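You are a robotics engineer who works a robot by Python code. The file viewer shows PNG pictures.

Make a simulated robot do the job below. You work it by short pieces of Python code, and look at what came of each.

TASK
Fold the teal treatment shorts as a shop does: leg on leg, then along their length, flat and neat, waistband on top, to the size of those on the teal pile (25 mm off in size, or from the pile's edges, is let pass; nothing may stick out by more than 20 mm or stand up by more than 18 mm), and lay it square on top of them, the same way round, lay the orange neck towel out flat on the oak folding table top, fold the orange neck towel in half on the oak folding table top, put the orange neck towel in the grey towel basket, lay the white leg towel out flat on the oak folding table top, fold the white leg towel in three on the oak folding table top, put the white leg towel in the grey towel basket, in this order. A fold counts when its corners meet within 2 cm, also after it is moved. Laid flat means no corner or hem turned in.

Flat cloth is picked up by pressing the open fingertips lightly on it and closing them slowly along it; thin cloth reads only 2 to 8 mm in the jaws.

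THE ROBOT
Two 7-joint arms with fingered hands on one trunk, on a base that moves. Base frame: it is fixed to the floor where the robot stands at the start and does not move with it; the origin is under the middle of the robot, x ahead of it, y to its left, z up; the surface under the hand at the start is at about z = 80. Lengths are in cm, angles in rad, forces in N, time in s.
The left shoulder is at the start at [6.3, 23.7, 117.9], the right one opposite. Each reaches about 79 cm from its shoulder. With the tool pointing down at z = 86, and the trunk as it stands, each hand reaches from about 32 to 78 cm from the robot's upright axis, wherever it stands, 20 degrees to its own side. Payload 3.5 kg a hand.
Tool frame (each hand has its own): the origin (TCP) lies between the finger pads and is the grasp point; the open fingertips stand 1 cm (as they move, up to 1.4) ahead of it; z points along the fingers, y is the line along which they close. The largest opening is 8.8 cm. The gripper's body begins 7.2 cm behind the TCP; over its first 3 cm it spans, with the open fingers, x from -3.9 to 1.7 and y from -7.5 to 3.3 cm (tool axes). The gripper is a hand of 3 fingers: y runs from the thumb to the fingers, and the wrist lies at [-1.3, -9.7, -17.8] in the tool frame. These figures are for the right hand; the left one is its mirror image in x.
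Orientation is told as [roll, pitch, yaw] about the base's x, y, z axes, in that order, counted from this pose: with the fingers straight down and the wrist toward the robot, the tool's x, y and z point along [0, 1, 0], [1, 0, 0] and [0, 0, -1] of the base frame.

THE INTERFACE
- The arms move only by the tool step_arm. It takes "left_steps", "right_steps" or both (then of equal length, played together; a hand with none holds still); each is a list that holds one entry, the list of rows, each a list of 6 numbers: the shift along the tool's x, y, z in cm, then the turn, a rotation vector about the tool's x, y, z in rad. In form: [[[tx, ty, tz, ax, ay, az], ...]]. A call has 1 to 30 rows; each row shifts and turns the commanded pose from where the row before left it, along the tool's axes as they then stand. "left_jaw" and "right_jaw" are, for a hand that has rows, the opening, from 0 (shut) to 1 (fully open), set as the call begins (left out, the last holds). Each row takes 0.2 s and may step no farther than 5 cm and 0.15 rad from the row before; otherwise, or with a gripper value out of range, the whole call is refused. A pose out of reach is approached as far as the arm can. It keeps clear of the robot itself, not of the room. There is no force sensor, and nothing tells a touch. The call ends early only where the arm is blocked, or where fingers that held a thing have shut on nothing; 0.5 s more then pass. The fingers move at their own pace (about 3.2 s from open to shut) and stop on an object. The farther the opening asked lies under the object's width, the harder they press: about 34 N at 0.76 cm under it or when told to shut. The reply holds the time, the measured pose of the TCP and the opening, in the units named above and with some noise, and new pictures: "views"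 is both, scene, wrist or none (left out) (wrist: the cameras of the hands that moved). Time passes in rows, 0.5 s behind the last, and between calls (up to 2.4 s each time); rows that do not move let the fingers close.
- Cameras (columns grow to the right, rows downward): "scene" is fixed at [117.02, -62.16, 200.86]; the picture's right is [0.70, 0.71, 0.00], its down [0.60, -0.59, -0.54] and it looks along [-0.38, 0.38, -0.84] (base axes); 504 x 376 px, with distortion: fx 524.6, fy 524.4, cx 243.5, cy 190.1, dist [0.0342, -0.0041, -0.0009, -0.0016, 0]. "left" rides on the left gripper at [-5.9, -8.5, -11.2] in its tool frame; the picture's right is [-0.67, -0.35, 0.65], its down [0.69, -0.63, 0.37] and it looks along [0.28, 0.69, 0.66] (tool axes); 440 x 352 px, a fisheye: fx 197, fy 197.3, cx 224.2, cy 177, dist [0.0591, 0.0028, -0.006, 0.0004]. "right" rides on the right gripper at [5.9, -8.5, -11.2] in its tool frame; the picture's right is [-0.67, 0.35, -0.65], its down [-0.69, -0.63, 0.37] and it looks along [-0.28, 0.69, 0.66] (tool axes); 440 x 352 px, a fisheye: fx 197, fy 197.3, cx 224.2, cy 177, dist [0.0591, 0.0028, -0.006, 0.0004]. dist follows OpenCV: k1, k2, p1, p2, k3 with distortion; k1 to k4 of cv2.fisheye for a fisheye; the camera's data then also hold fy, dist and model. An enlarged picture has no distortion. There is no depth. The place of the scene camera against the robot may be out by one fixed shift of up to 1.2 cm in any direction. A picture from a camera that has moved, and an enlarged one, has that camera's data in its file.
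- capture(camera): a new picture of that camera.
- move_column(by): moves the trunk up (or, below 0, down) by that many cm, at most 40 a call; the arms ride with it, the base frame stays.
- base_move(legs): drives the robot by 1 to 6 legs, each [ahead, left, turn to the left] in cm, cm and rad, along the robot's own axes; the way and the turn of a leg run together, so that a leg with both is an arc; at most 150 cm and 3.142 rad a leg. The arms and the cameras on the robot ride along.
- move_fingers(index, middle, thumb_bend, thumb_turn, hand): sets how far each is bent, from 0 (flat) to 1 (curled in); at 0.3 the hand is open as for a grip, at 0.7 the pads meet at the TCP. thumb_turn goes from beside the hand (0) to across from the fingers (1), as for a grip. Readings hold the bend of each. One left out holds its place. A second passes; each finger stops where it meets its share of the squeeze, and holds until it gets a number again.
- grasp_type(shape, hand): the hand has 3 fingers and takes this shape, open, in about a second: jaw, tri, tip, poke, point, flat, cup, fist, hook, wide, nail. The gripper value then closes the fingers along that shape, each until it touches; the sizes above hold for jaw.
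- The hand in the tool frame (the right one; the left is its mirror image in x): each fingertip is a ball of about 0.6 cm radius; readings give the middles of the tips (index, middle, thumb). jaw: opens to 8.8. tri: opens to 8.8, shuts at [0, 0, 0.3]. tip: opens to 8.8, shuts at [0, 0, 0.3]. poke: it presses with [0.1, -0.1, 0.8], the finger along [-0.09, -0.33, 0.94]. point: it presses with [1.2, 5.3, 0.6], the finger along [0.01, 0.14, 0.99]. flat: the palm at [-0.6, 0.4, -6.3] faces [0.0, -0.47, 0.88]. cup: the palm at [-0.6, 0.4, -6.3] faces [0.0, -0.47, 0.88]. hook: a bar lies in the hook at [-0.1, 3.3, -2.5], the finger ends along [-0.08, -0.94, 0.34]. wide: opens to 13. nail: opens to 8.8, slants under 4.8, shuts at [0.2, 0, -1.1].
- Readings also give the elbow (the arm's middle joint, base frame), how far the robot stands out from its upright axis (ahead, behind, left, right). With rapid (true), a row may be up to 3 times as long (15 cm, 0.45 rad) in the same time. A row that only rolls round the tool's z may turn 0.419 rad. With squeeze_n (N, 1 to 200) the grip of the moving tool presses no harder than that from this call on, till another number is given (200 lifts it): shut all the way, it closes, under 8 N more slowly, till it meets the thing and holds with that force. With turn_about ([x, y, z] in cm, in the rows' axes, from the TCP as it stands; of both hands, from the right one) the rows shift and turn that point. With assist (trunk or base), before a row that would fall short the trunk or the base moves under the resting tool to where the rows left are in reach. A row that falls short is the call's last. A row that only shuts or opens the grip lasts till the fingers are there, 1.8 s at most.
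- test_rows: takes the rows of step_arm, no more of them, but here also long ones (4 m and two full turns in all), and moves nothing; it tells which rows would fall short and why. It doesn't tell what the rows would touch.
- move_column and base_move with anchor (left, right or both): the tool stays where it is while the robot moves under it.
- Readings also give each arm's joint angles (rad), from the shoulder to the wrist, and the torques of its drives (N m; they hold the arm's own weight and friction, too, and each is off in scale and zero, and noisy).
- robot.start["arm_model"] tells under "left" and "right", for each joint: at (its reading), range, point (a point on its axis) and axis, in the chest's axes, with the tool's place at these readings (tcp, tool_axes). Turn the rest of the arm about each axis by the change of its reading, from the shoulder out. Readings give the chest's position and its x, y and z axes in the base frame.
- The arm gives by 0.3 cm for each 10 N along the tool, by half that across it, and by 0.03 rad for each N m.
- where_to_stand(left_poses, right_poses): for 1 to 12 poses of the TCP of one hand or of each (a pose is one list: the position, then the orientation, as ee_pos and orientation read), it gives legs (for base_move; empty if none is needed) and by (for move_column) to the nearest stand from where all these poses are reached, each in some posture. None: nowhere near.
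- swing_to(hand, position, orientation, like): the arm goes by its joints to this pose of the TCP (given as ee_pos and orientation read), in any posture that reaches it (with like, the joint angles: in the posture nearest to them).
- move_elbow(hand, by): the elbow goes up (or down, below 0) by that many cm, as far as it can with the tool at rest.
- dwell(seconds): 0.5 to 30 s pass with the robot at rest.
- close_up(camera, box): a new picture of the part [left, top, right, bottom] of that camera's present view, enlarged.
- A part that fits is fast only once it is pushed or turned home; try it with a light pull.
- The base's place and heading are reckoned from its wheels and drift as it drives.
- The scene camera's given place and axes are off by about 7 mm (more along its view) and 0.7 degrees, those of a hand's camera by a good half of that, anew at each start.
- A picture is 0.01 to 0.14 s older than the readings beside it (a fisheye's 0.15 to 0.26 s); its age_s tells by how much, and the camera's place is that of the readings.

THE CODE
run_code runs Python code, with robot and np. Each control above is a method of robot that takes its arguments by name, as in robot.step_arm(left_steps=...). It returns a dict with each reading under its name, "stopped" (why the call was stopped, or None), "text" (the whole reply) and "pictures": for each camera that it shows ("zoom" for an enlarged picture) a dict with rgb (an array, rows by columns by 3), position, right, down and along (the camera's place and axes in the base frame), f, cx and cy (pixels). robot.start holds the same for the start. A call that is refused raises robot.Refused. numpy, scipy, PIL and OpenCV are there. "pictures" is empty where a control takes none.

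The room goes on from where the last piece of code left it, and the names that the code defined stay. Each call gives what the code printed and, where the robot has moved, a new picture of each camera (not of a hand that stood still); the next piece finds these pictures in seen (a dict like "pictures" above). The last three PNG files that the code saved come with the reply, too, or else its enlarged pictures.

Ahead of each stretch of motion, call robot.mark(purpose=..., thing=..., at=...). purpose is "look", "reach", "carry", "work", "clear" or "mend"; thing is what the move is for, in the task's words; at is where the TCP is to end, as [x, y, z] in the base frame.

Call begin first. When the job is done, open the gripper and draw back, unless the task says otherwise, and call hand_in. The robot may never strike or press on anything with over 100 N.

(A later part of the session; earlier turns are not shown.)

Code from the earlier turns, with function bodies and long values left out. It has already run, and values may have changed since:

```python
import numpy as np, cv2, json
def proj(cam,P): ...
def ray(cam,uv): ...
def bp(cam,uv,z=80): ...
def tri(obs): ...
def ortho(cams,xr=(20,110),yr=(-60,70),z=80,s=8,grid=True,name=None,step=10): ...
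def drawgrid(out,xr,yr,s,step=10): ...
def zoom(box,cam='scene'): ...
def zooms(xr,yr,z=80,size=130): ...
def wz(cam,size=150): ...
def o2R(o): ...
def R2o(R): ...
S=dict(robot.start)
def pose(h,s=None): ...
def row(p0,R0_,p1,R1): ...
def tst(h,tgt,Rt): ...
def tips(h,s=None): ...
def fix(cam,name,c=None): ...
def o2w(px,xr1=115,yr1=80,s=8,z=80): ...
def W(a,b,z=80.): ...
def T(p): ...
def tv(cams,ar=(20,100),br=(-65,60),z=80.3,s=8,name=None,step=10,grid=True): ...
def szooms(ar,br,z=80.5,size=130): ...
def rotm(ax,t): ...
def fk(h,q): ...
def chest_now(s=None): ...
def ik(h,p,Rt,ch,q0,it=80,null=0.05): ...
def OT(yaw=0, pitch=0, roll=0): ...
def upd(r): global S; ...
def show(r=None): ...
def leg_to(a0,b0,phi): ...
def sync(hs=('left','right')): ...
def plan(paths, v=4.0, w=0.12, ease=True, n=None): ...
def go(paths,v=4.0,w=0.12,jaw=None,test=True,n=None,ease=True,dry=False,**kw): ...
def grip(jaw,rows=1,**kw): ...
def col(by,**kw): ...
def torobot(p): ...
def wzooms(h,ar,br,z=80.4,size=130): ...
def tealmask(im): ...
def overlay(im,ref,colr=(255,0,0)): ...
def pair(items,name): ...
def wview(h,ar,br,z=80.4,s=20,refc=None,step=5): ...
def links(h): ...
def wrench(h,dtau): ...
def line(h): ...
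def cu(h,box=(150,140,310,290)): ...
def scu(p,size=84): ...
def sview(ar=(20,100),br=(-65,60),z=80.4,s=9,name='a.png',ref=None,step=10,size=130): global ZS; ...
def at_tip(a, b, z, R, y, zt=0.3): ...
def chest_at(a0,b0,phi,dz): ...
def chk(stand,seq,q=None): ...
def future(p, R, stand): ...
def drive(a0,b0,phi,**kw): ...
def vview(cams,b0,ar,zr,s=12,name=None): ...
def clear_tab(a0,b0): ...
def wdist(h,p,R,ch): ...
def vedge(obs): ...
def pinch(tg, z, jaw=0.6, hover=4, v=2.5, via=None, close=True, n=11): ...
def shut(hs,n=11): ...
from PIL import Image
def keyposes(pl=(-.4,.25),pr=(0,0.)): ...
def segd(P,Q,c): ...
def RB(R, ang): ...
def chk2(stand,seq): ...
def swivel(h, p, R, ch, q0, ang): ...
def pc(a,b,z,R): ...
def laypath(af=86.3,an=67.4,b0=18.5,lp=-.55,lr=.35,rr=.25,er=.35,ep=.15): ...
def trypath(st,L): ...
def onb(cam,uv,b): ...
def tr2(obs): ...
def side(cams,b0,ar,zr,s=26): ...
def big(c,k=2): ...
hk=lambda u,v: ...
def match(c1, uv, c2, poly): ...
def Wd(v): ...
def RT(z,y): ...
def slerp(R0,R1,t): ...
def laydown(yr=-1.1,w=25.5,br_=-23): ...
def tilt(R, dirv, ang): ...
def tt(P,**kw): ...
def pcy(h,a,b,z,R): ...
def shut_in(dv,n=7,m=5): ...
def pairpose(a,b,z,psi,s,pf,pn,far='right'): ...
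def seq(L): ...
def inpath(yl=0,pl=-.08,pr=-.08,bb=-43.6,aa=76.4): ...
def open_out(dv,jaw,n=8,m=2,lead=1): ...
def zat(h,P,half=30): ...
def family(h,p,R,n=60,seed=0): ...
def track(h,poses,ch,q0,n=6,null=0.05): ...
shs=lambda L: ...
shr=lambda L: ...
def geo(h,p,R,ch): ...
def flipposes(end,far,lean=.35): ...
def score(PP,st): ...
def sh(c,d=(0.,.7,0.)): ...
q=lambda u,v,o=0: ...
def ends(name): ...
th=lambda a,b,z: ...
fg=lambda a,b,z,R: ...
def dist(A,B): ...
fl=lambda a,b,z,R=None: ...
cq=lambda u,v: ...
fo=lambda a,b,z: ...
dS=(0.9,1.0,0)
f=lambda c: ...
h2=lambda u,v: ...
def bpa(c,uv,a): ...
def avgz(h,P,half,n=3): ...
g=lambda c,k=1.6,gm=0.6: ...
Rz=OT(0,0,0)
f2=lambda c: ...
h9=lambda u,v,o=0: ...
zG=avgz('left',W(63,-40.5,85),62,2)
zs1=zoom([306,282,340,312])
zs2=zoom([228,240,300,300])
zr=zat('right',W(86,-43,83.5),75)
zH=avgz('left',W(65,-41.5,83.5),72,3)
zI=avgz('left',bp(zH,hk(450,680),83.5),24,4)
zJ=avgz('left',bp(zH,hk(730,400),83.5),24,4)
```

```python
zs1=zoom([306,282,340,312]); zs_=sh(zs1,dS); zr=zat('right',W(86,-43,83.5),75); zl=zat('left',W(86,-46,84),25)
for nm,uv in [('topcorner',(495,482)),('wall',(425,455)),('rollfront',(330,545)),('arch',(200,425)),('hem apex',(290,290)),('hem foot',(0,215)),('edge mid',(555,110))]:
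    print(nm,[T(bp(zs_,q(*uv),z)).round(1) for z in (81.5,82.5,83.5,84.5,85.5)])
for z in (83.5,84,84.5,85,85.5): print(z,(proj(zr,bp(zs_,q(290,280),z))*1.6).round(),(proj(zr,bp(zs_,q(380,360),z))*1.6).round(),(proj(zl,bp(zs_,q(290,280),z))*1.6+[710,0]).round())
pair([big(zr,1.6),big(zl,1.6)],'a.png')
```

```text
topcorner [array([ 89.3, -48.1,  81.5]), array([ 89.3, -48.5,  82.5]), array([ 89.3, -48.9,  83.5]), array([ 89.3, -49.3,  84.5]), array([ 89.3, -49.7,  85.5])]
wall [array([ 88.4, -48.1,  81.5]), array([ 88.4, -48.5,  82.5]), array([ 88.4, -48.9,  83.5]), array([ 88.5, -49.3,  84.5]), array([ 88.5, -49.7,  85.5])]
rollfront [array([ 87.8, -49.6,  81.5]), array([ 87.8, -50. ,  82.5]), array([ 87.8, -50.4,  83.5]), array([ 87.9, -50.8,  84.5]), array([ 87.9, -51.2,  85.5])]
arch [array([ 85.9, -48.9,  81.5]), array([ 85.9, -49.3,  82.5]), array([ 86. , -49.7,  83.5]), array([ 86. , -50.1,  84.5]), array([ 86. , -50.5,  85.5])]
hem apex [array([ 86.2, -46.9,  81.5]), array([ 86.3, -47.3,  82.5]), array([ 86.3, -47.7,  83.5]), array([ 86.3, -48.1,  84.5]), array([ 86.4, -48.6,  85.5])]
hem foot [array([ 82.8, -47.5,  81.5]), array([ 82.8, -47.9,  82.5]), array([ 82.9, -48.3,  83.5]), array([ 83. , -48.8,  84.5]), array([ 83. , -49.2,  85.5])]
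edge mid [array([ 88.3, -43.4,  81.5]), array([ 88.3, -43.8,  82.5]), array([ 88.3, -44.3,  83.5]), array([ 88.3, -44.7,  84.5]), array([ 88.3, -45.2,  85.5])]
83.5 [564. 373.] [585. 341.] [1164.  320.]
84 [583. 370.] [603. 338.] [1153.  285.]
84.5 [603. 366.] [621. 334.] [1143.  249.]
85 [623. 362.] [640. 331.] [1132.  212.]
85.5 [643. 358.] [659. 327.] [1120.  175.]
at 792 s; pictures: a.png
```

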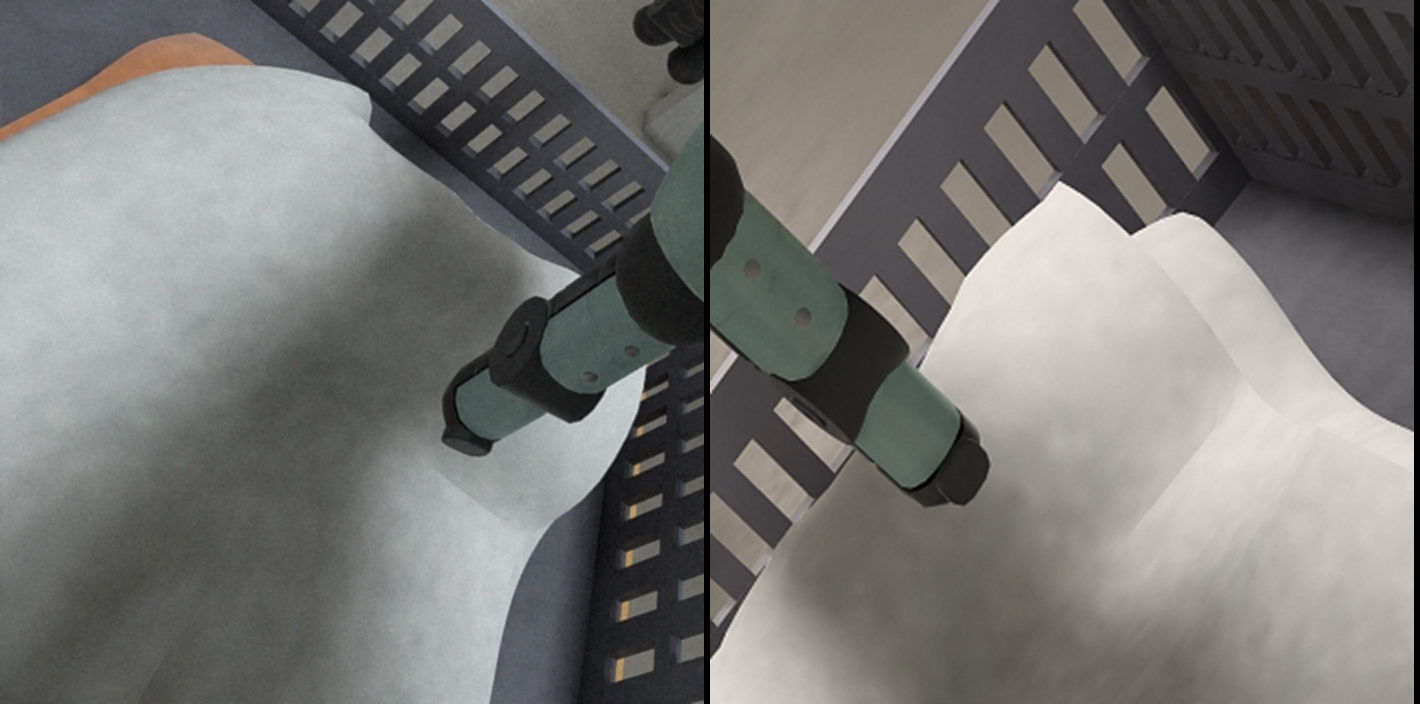

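```python
sync(['right'])
R4=OT(0.25,-0.16,0)
robot.mark(purpose='mend',thing='white leg towel',at=W(84.5,-46.8,84.8).tolist())
go({'right':[(W(87.2,-46.2,88.0),R4),(W(87.2,-46.4,86.6),R4)]},v=0.6,jaw={'right':0.05},n=14)
print(line('right'),S['right_grip_width'])
go({'right':[(W(86.8,-46.5,85.2),R4),(W(84.5,-46.8,84.8),R4)]},v=0.4)
print(line('right'),S['right_grip_width'])
zs=zoom([280,255,355,315]); zs2=zoom([300,280,336,310])
pair([big(zs,1.6),big(zs2,1.6)],'a.png')
```

```text
r z 86.55 dz -0.05 a 87.25 b -46.45 tq [17.23, 6.18, 4.3, 2.36, -0.09, 0.22, 0.02] tipz [86.23 86.37 86.1 ] 0.3
r z 84.81 dz 0.01 a 84.50 b -46.76 tq [16.9, 5.31, 5.12, 1.77, -0.15, 0.2, 0.01] tipz [84.49 84.63 84.36] 0.34
at 799 s; pictures: scene, right, a.png
```

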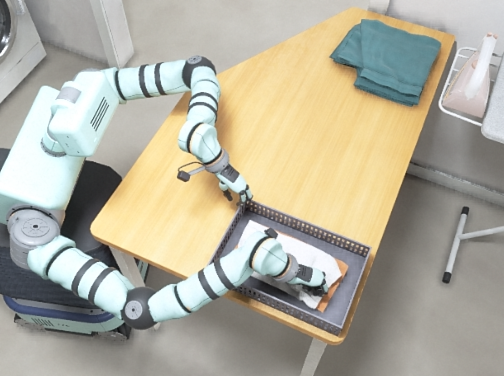

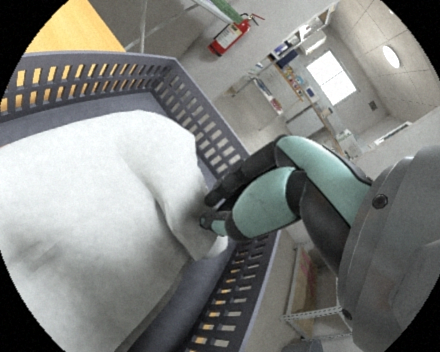

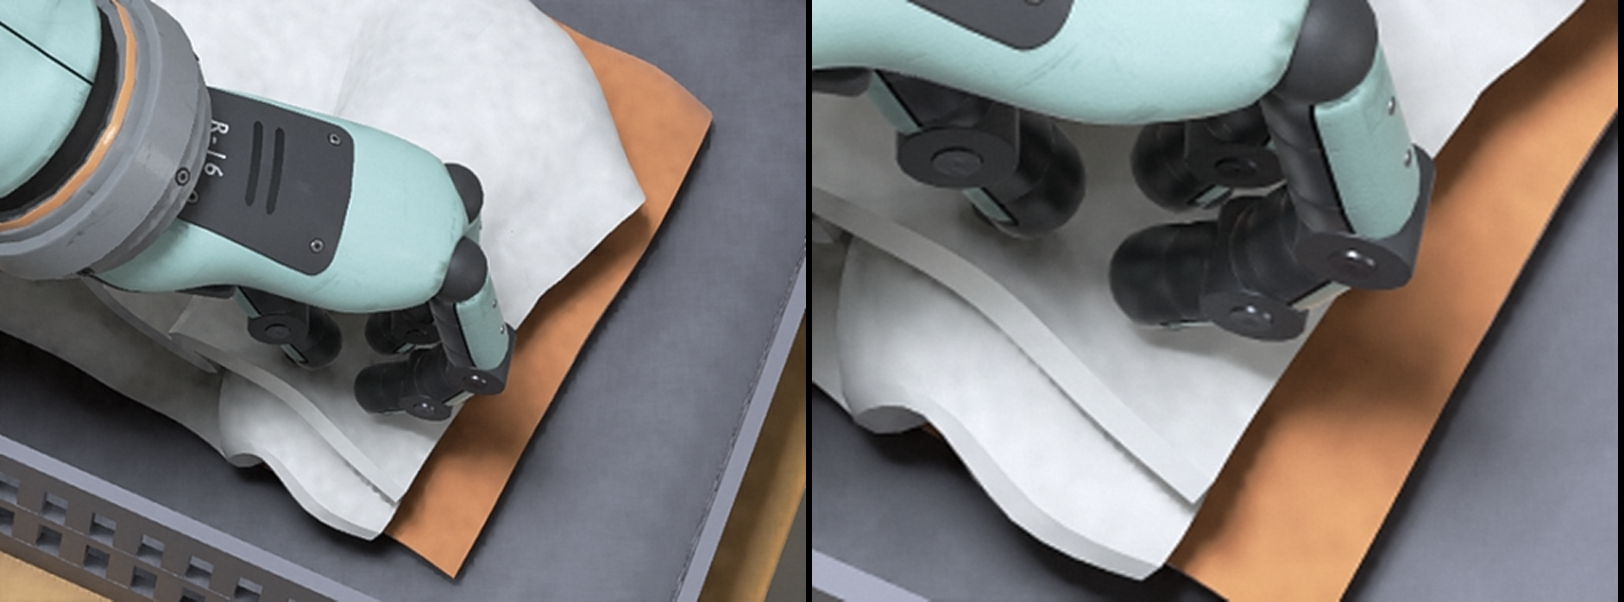

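```python
sync(['left'])
robot.mark(purpose='mend',thing='white leg towel',at=W(57.7,-40.2,82.3).tolist())
go({'left':[(W(57.7,-40.2,87.9),Rz)]},v=0.6,jaw={'left':1.0},n=13)
print(line('left'),S['left_grip_width'],[T(p).round(1) for p in tips('left')])
zH2=avgz('left',W(63.5,-41,84),62,2); zs=zoom([205,175,275,235])
pair([g(zH2,1.6,0.75),big(zs,1.6)],'a.png')
for p in tips('left')[:2]:
    print([(proj(zH2,p-[0,0,d])*1.6).round() for d in (0,2,4,5.3)])
```

```text
l z 87.91 dz 0.01 a 57.68 b -40.14 tq [13.23, 3.98, 5.71, -0.56, -0.39, -0.2, 0.12] tipz [87.66 87.49 87.83] 8.21 [array([ 62.3, -40.7,  87.7]), array([ 62.6, -39.1,  87.5]), array([ 52.7, -40.1,  87.8])]
[array([247., 330.]), array([319., 370.]), array([383., 406.]), array([420., 426.])]
[array([190., 382.]), array([263., 418.]), array([328., 449.]), array([365., 467.])]
at 803 s; pictures: scene, left, a.png
```

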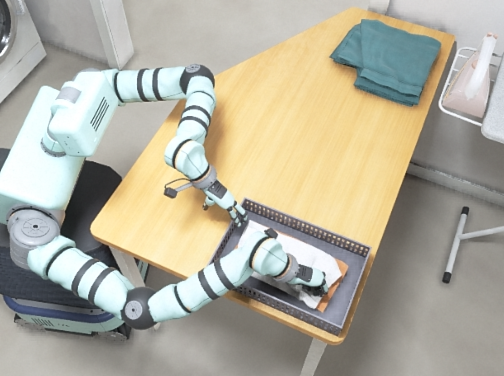

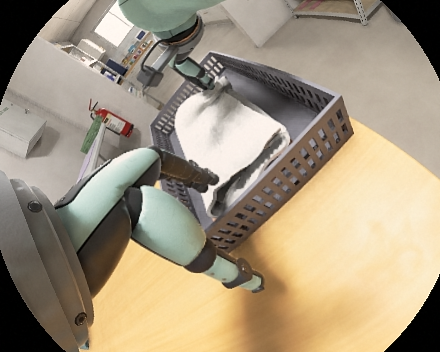

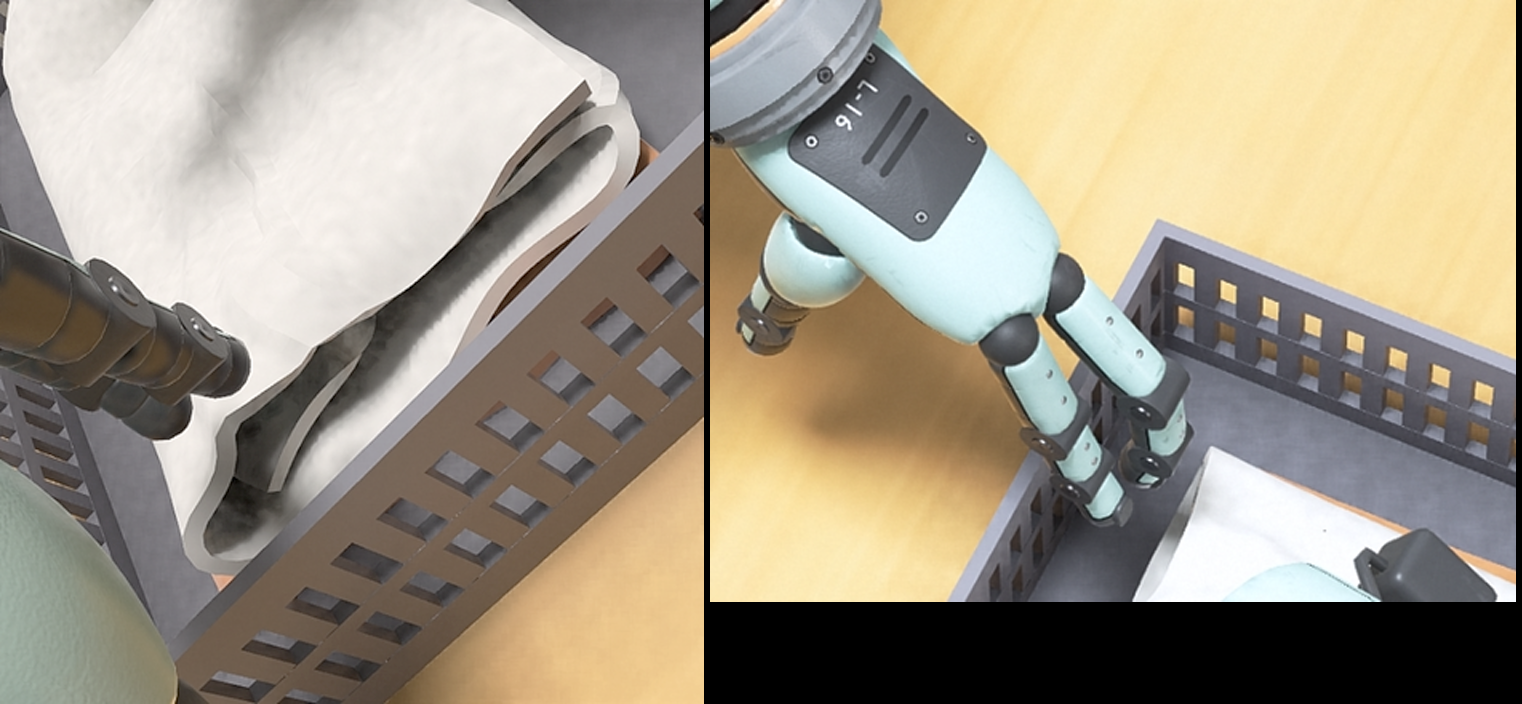

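```python
go({'left':[(W(58.0,-40.2,85.0),Rz),(W(58.05,-40.2,82.45),Rz)]},v=0.7)
print(line('left'),S['left_grip_width'],[T(p).round(1) for p in tips('left')])
cl=robot.capture(camera='left')['pictures']['left']
zH2=avgz('left',W(63.5,-41,84),75,2); zs=zoom([205,185,275,245])
pair([g(zH2,1.6,0.75),big(zs,1.6)],'a.png')
```

```text
l z 82.50 dz 0.05 a 58.00 b -40.15 tq [12.8, 3.12, 5.68, -0.21, -0.35, -0.12, 0.11] tipz [82.25 82.18 82.42] 8.21 [array([ 62.6, -40.7,  82.3]), array([ 63. , -39.3,  82.2]), array([ 53. , -40.1,  82.4])]
at 805 s; pictures: scene, left, a.png
```

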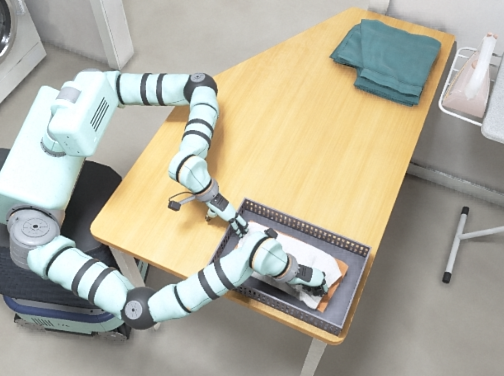

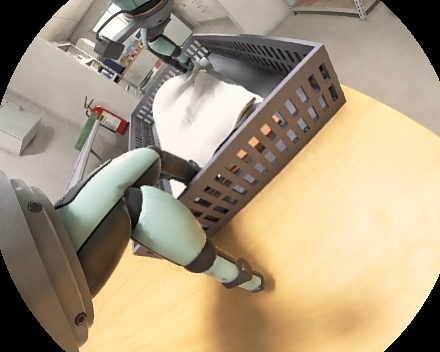

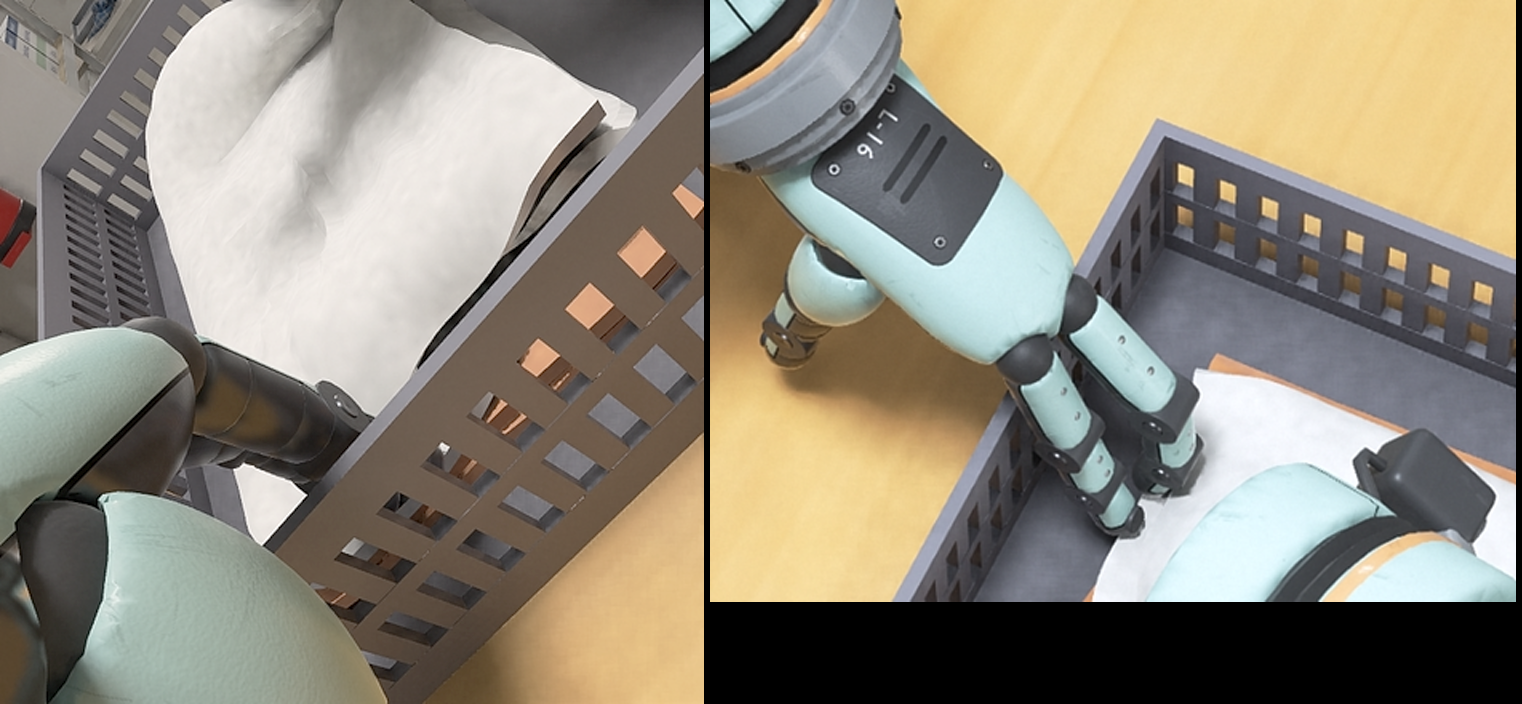

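```python
zs=zoom([230,215,262,246]); zK=avgz('left',W(62.5,-40,82.3),28,3)
pair([big(zs,1.6),g(zK,1.6,0.6)],'a.png')
```

```text
at 805 s; pictures: a.png
```

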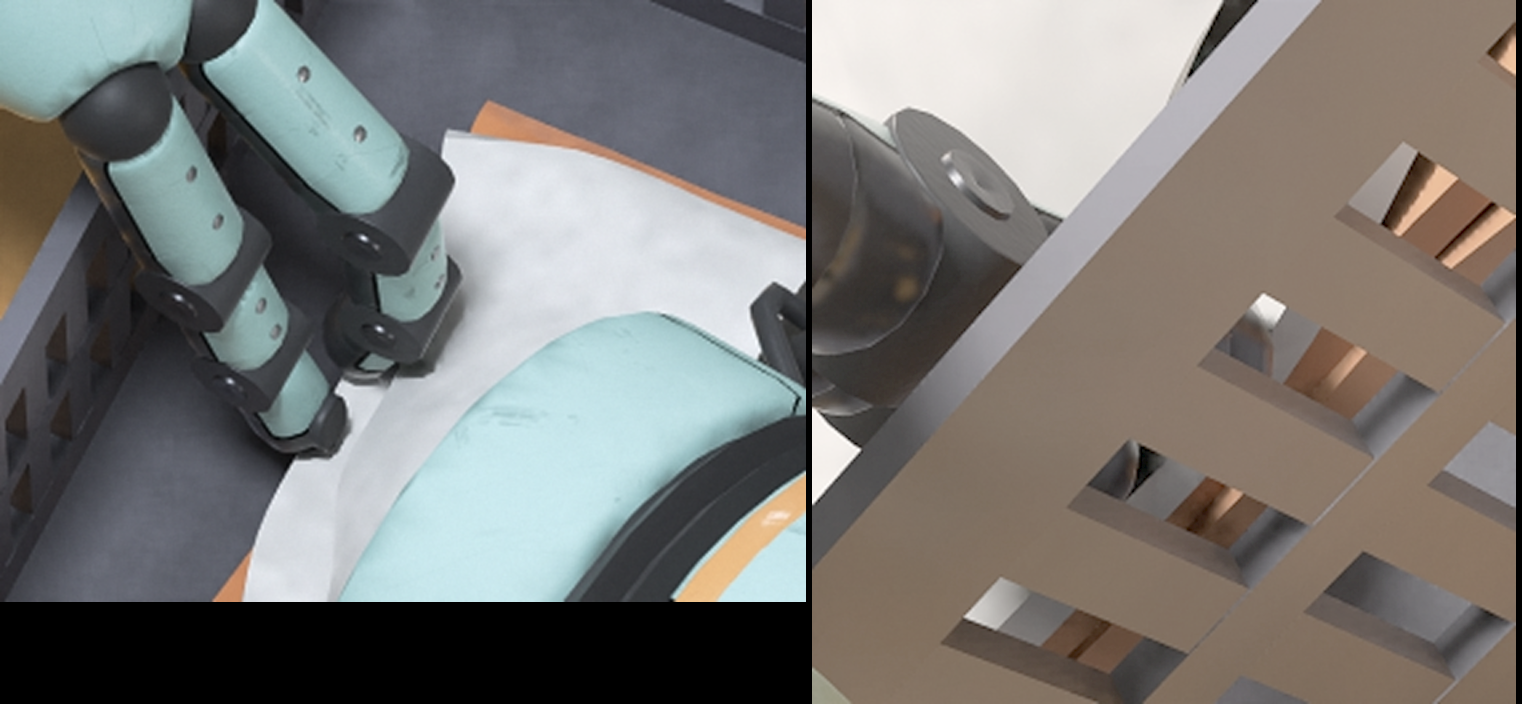

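```python
robot.mark(purpose='mend',thing='white leg towel',at=W(87.9,-47.1,83.4).tolist())
pl_=W(58.05,-40.2,82.2)
go({'left':[(pl_,Rz),(pl_,Rz)],'right':[(W(85.2,-46.9,84.2),R4),(W(86.3,-47.0,83.65),R4)]},v=0.35)
print(line('right'),S['right_grip_width']); print(line('left'))
zs=zoom([280,255,355,315]); zs2=zoom([304,282,340,312])
pair([big(zs,1.6),big(zs2,1.6)],'a.png')
```

```text
r z 83.76 dz 0.11 a 86.27 b -46.97 tq [15.13, 5.77, 4.18, 1.85, -0.1, 0.14, 0.04] tipz [83.44 83.58 83.42] 0.46
l z 82.29 dz 0.09 a 57.98 b -40.18 tq [12.99, 3.29, 5.11, -0.16, -0.09, -0.22, 0.14] tipz [82.02 81.86 82.23]
at 807 s; pictures: scene, right, a.png
```

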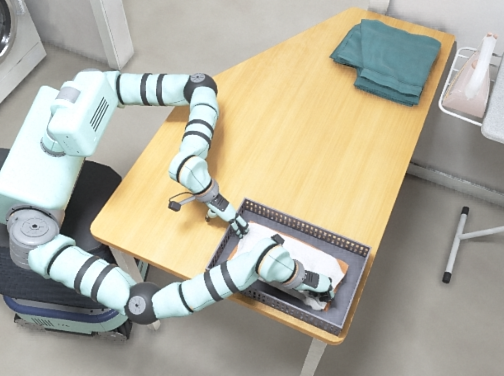

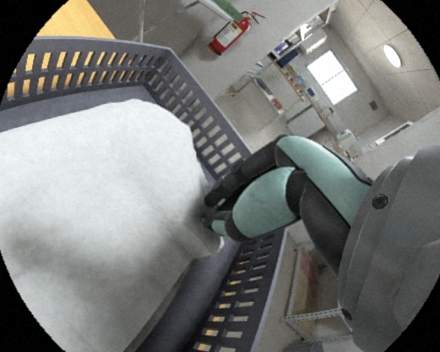

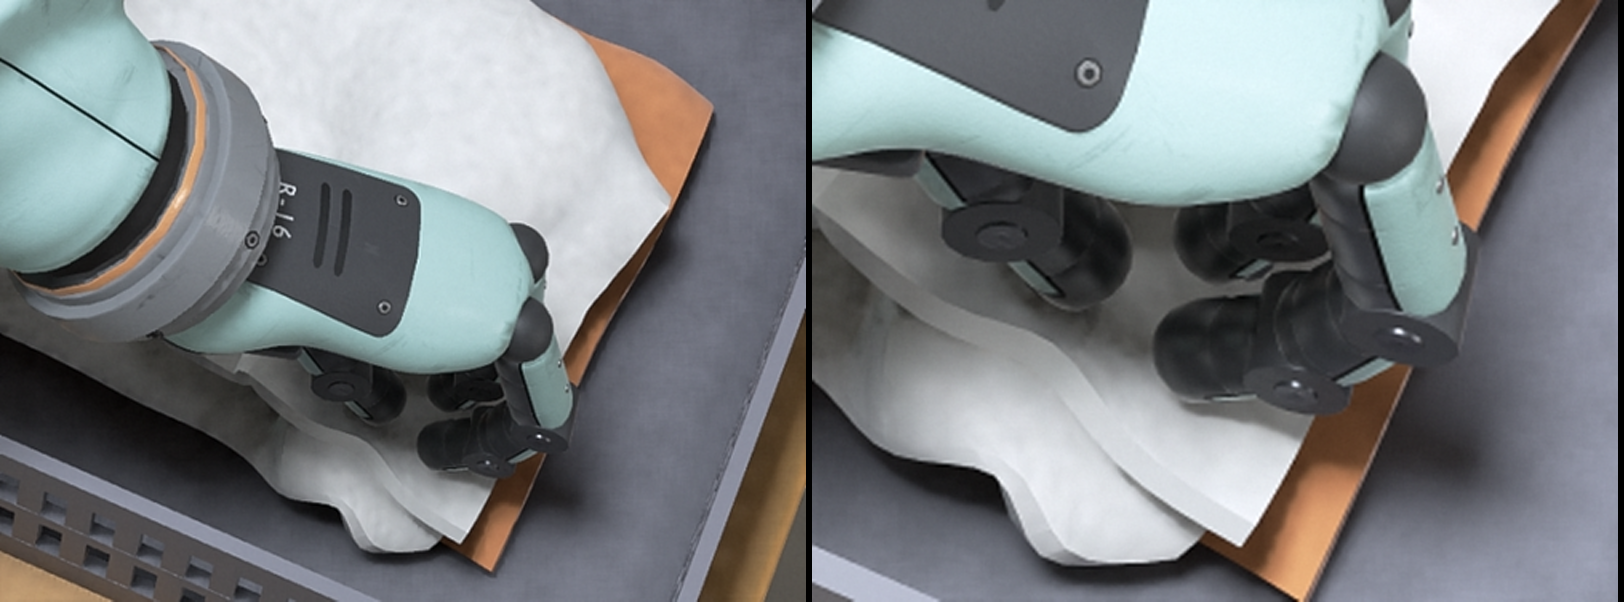

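```python
go({'right':[(W(87.6,-47.2,83.55),R4)]},v=0.3)
print(line('right'),S['right_grip_width']); print(line('left'))
zs=zoom([280,255,355,315]); zs2=zoom([304,282,340,312])
pair([big(zs,1.6),big(zs2,1.6)],'a.png')
```

```text
r z 83.60 dz 0.05 a 87.59 b -47.15 tq [16.59, 5.83, 4.14, 2.17, -0.19, 0.17, 0.03] tipz [83.28 83.42 83.27] 0.53
l z 82.30 dz 0.10 a 57.99 b -40.17 tq [12.55, 3.42, 5.33, -0.18, -0.17, -0.26, 0.14] tipz [82.03 81.87 82.24]
at 809 s; pictures: scene, right, a.png
```

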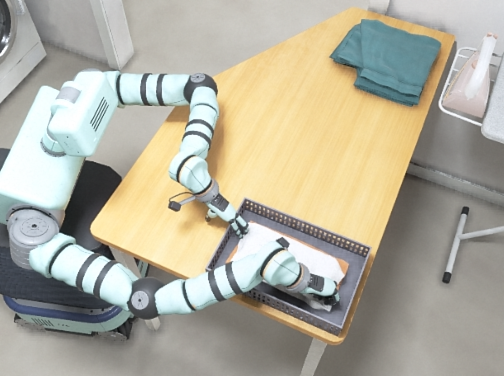

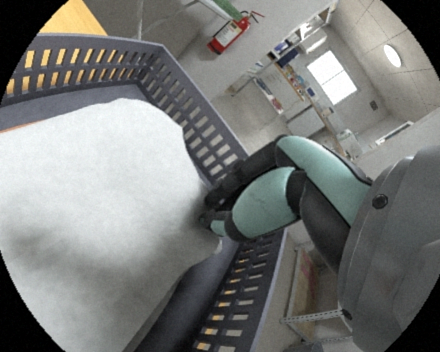

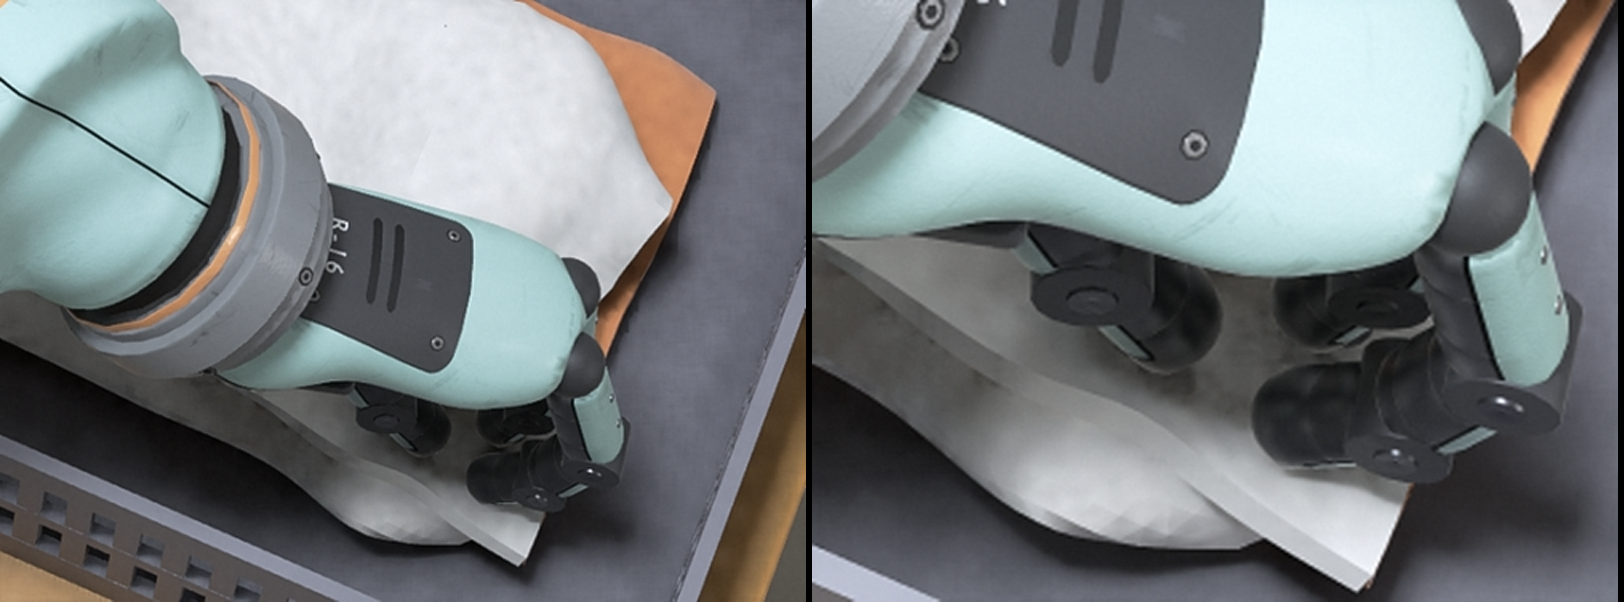

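```python
robot.mark(purpose='mend',thing='white leg towel',at=W(86.7,-47.4,83.9).tolist())
go({'right':[(W(87.4,-47.25,83.8),R4),(W(86.7,-47.4,83.9),R4)]},v=0.3)
print(line('right'),S['right_grip_width'])
zs=zoom([280,255,355,315]); zs2=zoom([304,282,340,312])
pair([big(zs,1.6),big(zs2,1.6)],'a.png')
```

```text
r z 83.94 dz 0.04 a 86.74 b -47.43 tq [17.06, 5.5, 4.65, 1.51, -0.09, 0.13, -0.02] tipz [83.62 83.76 83.56] 0.27
at 810 s; pictures: scene, right, a.png
```

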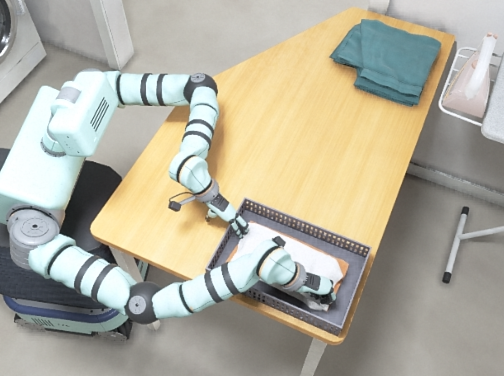

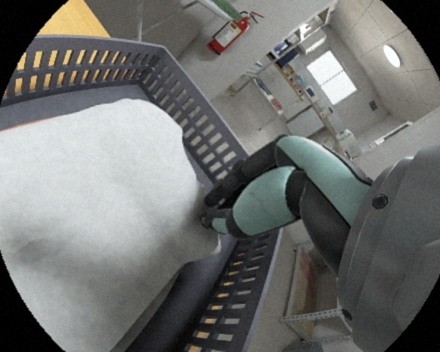

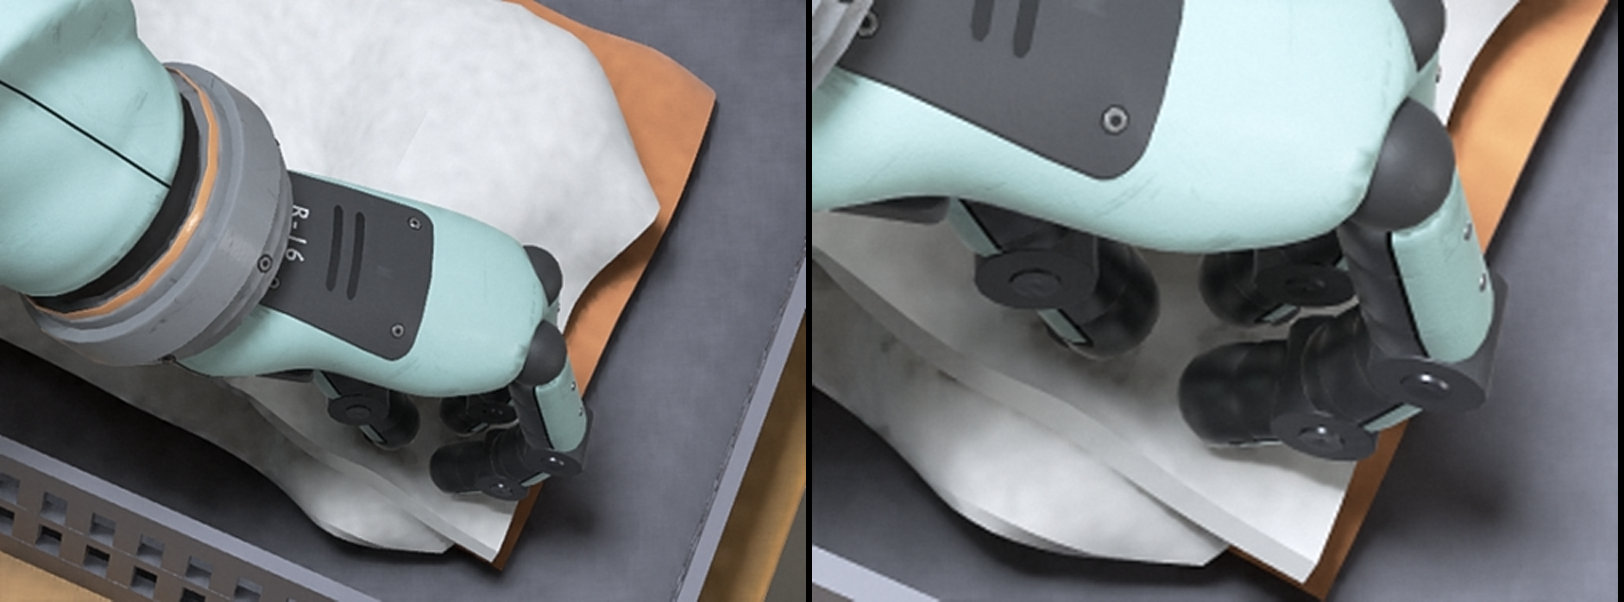

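```python
robot.mark(purpose='clear',thing='white leg towel',at=W(84.5,-43.0,90.0).tolist())
go({'right':[(W(86.5,-47.3,86.3),R4),(W(84.5,-43.0,90.0),R4)]},v=1.0)
zs=zoom([280,255,355,315]); zs2=zoom([304,282,340,312]); zr=zat('right',W(86,-44,83.5),75); zl=zat('left',W(80,-43,84),50)
pair([big(zs,1.6),big(zs2,1.6)],'a.png'); pair([big(zr,1.6),big(zl,1.6)],'b.png')
```

```text
at 813 s; pictures: scene, right, a.png, b.png
```

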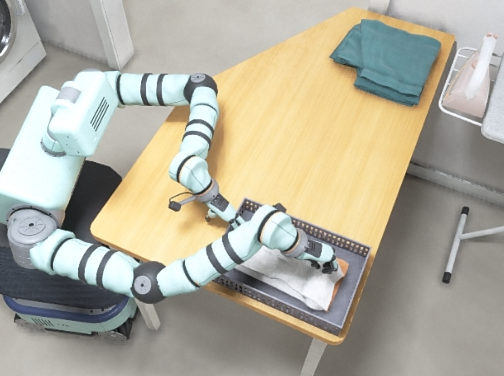

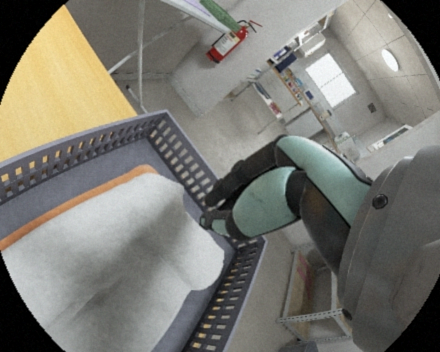

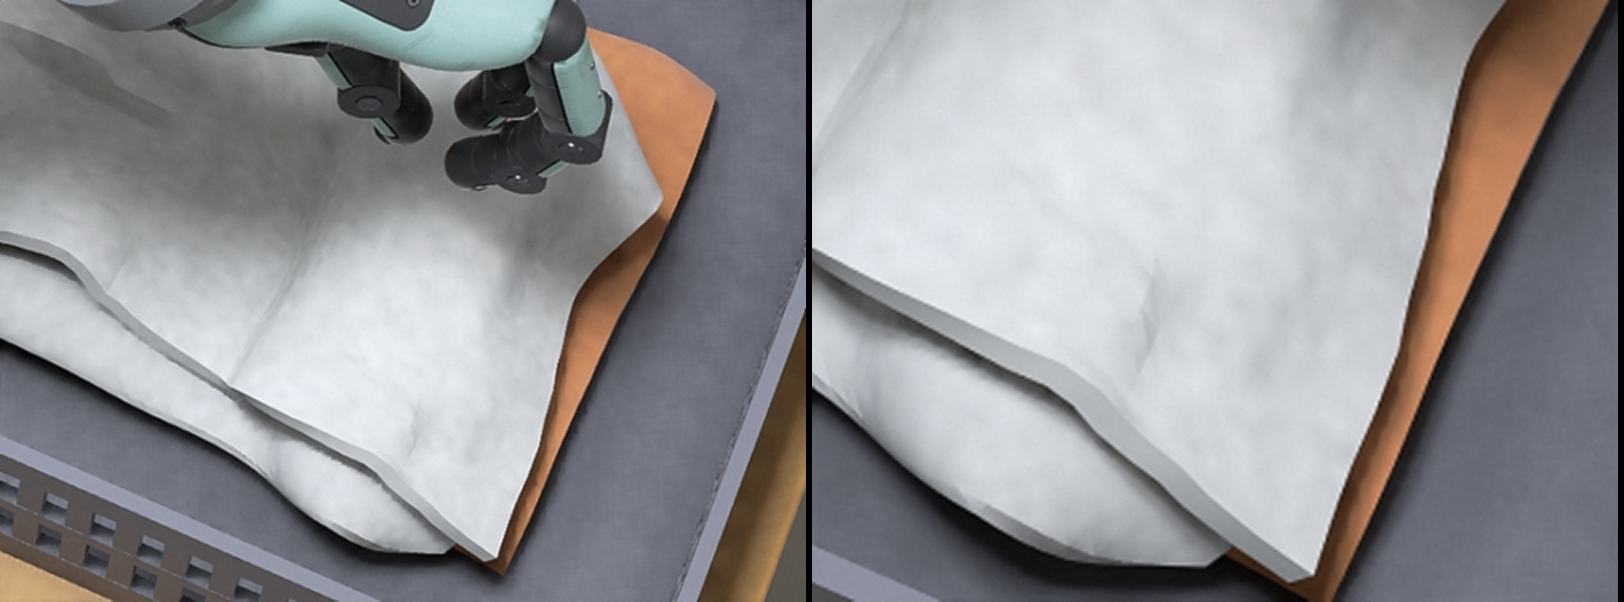

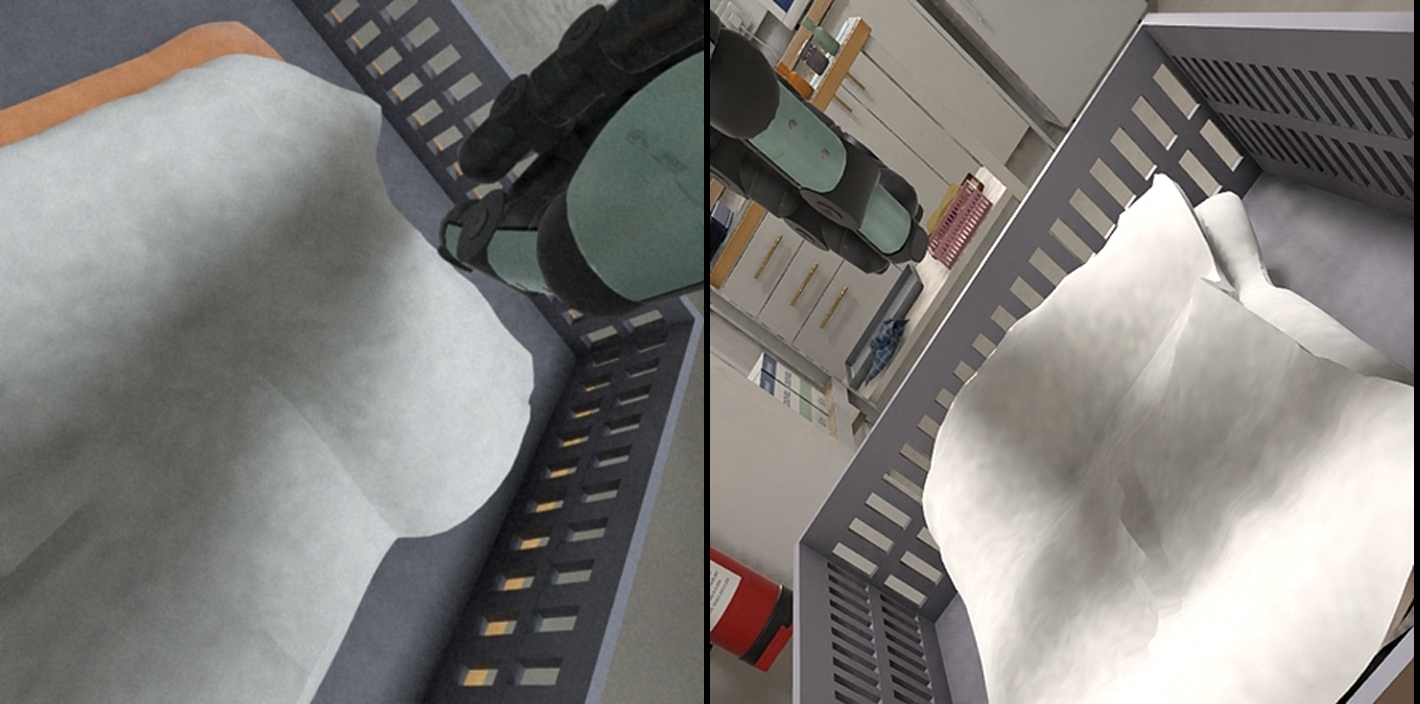

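```python
zs_=sh(zs,dS); zs2_=sh(zs2,dS)
print('f2',tr2([(zs_,q(662,203)),(zr,q(378,104))]))
print('B top',tr2([(zs2_,q(1313,573,812)),(zr,q(532,355))]))
print('B top?',tr2([(zs2_,q(1313,573,812)),(zr,q(530,403))]))
print('B low',tr2([(zs2_,q(1205,566,812)),(zr,q(530,403))]), tr2([(zs2_,q(1205,566,812)),(zl,q(1238,194,710))]))
print('hem kink',tr2([(zs2_,q(1075,380,812)),(zl,q(1160,173,710))]))
print('valley',tr2([(zs_,q(232,385)),(zr,q(397,538))]))
print('orange',tr2([(zs_,q(716,92)),(zr,q(238,22))]))
for z in (82,82.5,83,83.5,84): print(z,T(bp(zs2_,q(1313,573,812),z)).round(1),(proj(zr,bp(zs2_,q(1313,573,812),z))*1.6).round(),T(bp(zs2_,q(1205,566,812),z)).round(1),(proj(zr,bp(zs2_,q(1205,566,812),z))*1.6).round())
za=zoom([322,256,350,286]); zb=zat('right',W(89,-40,84),28)
pair([g(za,1.6,0.8),g(zb,1.6,0.8)],'a.png')
```

```text
f2 (array([ 90. , -39.8,  83.3]), (array([0.09, 0.09]),))
B top (array([ 89.6, -49.4,  82.2]), (array([0.13, 0.13]),))
B top? (array([ 89.1, -49.9,  82.1]), (array([0.58, 0.58]),))
B low (array([ 88.4, -50. ,  82.4]), (array([0.01, 0.01]),)) (array([ 88.4, -50. ,  82.4]), (array([0.02, 0.02]),))
hem kink (array([ 86.3, -49. ,  84.9]), (array([0.49, 0.49]),))
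valley (array([ 82.4, -48.4,  82.6]), (array([0., 0.]),))
orange (array([ 90.1, -34.9,  80.3]), (array([0.12, 0.12]),))
82 [ 89.5 -49.4  82. ] [526. 363.] [ 88.4 -49.8  82. ] [519. 401.]
82.5 [ 89.5 -49.6  82.5] [540. 364.] [ 88.4 -50.   82.5] [534. 403.]
83 [ 89.5 -49.8  83. ] [555. 365.] [ 88.4 -50.2  83. ] [550. 404.]
83.5 [ 89.5 -50.   83.5] [570. 366.] [ 88.4 -50.4  83.5] [565. 405.]
84 [ 89.5 -50.2  84. ] [585. 367.] [ 88.4 -50.6  84. ] [581. 406.]
at 813 s; pictures: a.png
```

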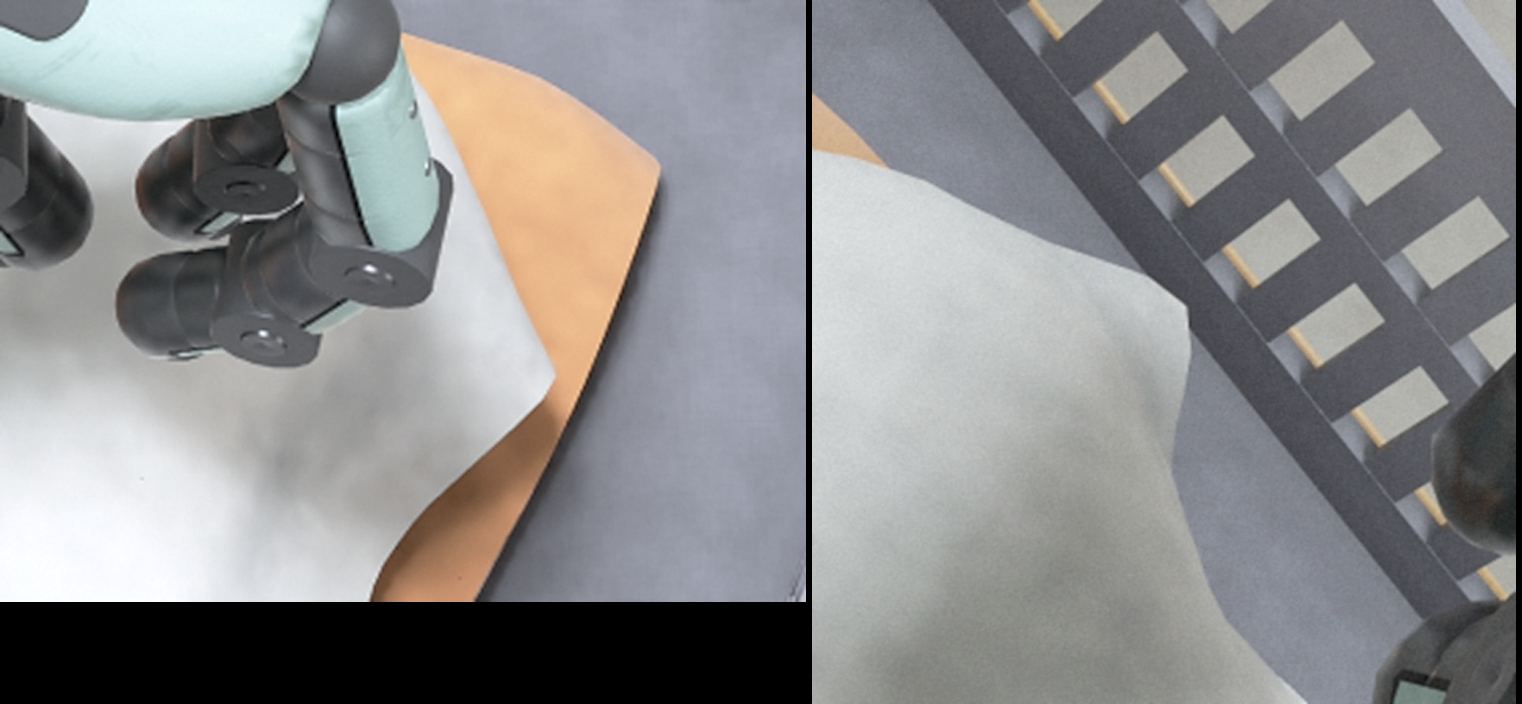

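```python
pts=[((497,557),82.2),((540,450),82.2),((560,360),82.2),((572,300),82.3),((597,268),82.5),((655,212),83.2),((662,203),83.3)]
X=np.array([T(bp(zs_,q(*uv),z)) for uv,z in pts]); print(X.round(1),np.linalg.norm(np.diff(X,axis=0),axis=1).sum())
for uv in [(378,104),(335,85),(285,62),(240,55),(160,80),(50,128),(0,148)]:
    print(uv,[T(bp(zr,q(*uv),z)).round(1) for z in (82.3,83,83.7)])
print('orange edge',[T(bp(zr,q(*uv),81.1)).round(1) for uv in [(238,22),(150,48),(0,105)]])
zb=zoom([205,195,375,335]); Image.fromarray(big(zb,2)).save('a.png')
```

```text
[[ 89.5 -49.5  82.2]
 [ 89.5 -46.6  82.2]
 [ 89.1 -44.2  82.2]
 [ 88.9 -42.7  82.3]
 [ 89.1 -41.8  82.5]
 [ 89.9 -40.1  83.2]
 [ 89.9 -39.9  83.3]] 9.998434507212478
(378, 104) [array([ 91.1, -39.7,  82.3]), array([ 90.3, -39.7,  83. ]), array([ 89.6, -39.7,  83.7])]
(335, 85) [array([ 90. , -38.4,  82.3]), array([ 89.3, -38.5,  83. ]), array([ 88.7, -38.5,  83.7])]
(285, 62) [array([ 89. , -37. ,  82.3]), array([ 88.3, -37.1,  83. ]), array([ 87.7, -37.2,  83.7])]
(240, 55) [array([ 87.8, -36.2,  82.3]), array([ 87.2, -36.3,  83. ]), array([ 86.6, -36.5,  83.7])]
(160, 80) [array([ 85.2, -35.9,  82.3]), array([ 84.7, -36. ,  83. ]), array([ 84.2, -36.2,  83.7])]
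(50, 128) [array([ 82.2, -35.8,  82.3]), array([ 81.9, -35.9,  83. ]), array([ 81.5, -36.1,  83.7])]
(0, 148) [array([ 81.2, -35.7,  82.3]), array([ 80.8, -35.9,  83. ]), array([ 80.5, -36. ,  83.7])]
orange edge [array([ 89.5, -35. ,  81.1]), array([ 86.4, -34.7,  81.1]), array([ 82.3, -34.5,  81.1])]
at 813 s; pictures: a.png
```

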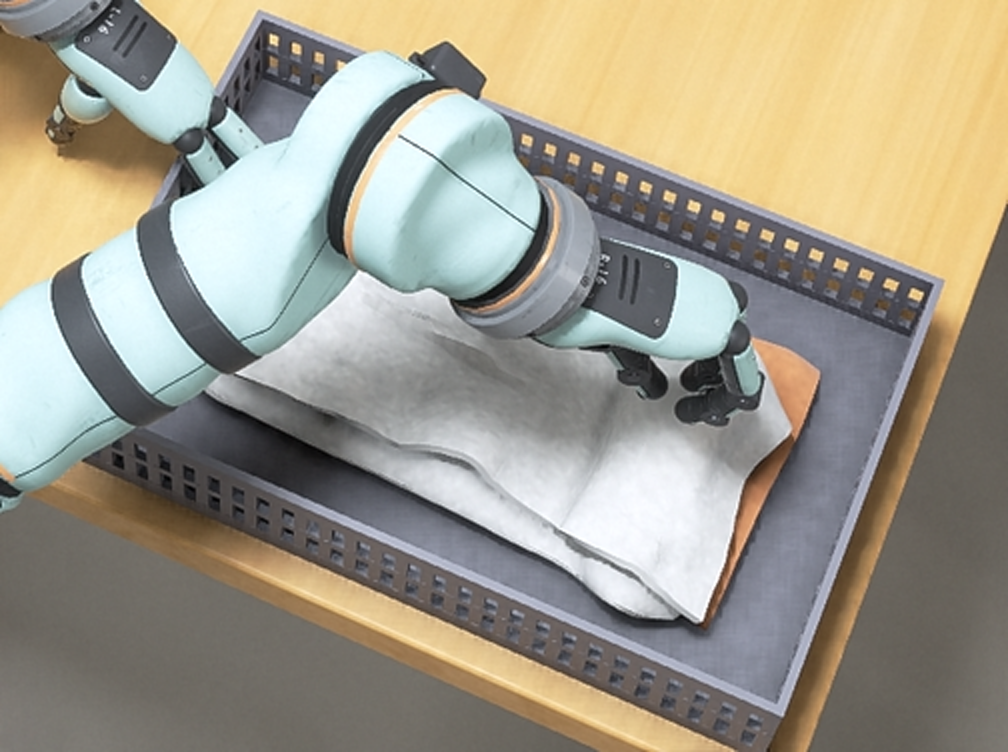

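```python
robot.mark(purpose='mend',thing='white leg towel',at=W(84.6,-40.6,84.8).tolist())
R5=OT(0.25,-0.2,0)
go({'right':[(W(87.6,-40.2,87.0),R5),(W(87.4,-40.2,85.1),R5),(W(84.6,-40.6,84.8),R5)]},v=0.55)
print(line('right'),S['right_grip_width'])
zs=zoom([285,245,360,310]); zr=zat('right',W(86,-41,83.5),80)
pair([big(zs,1.6),big(zr,1.6)],'a.png')
```

```text
r z 84.81 dz 0.01 a 84.63 b -40.61 tq [16.75, 5.71, 4.83, 2.09, -0.04, 0.11, 0.05] tipz [84.53 84.66 84.43] 0.46
at 818 s; pictures: scene, right, a.png
```

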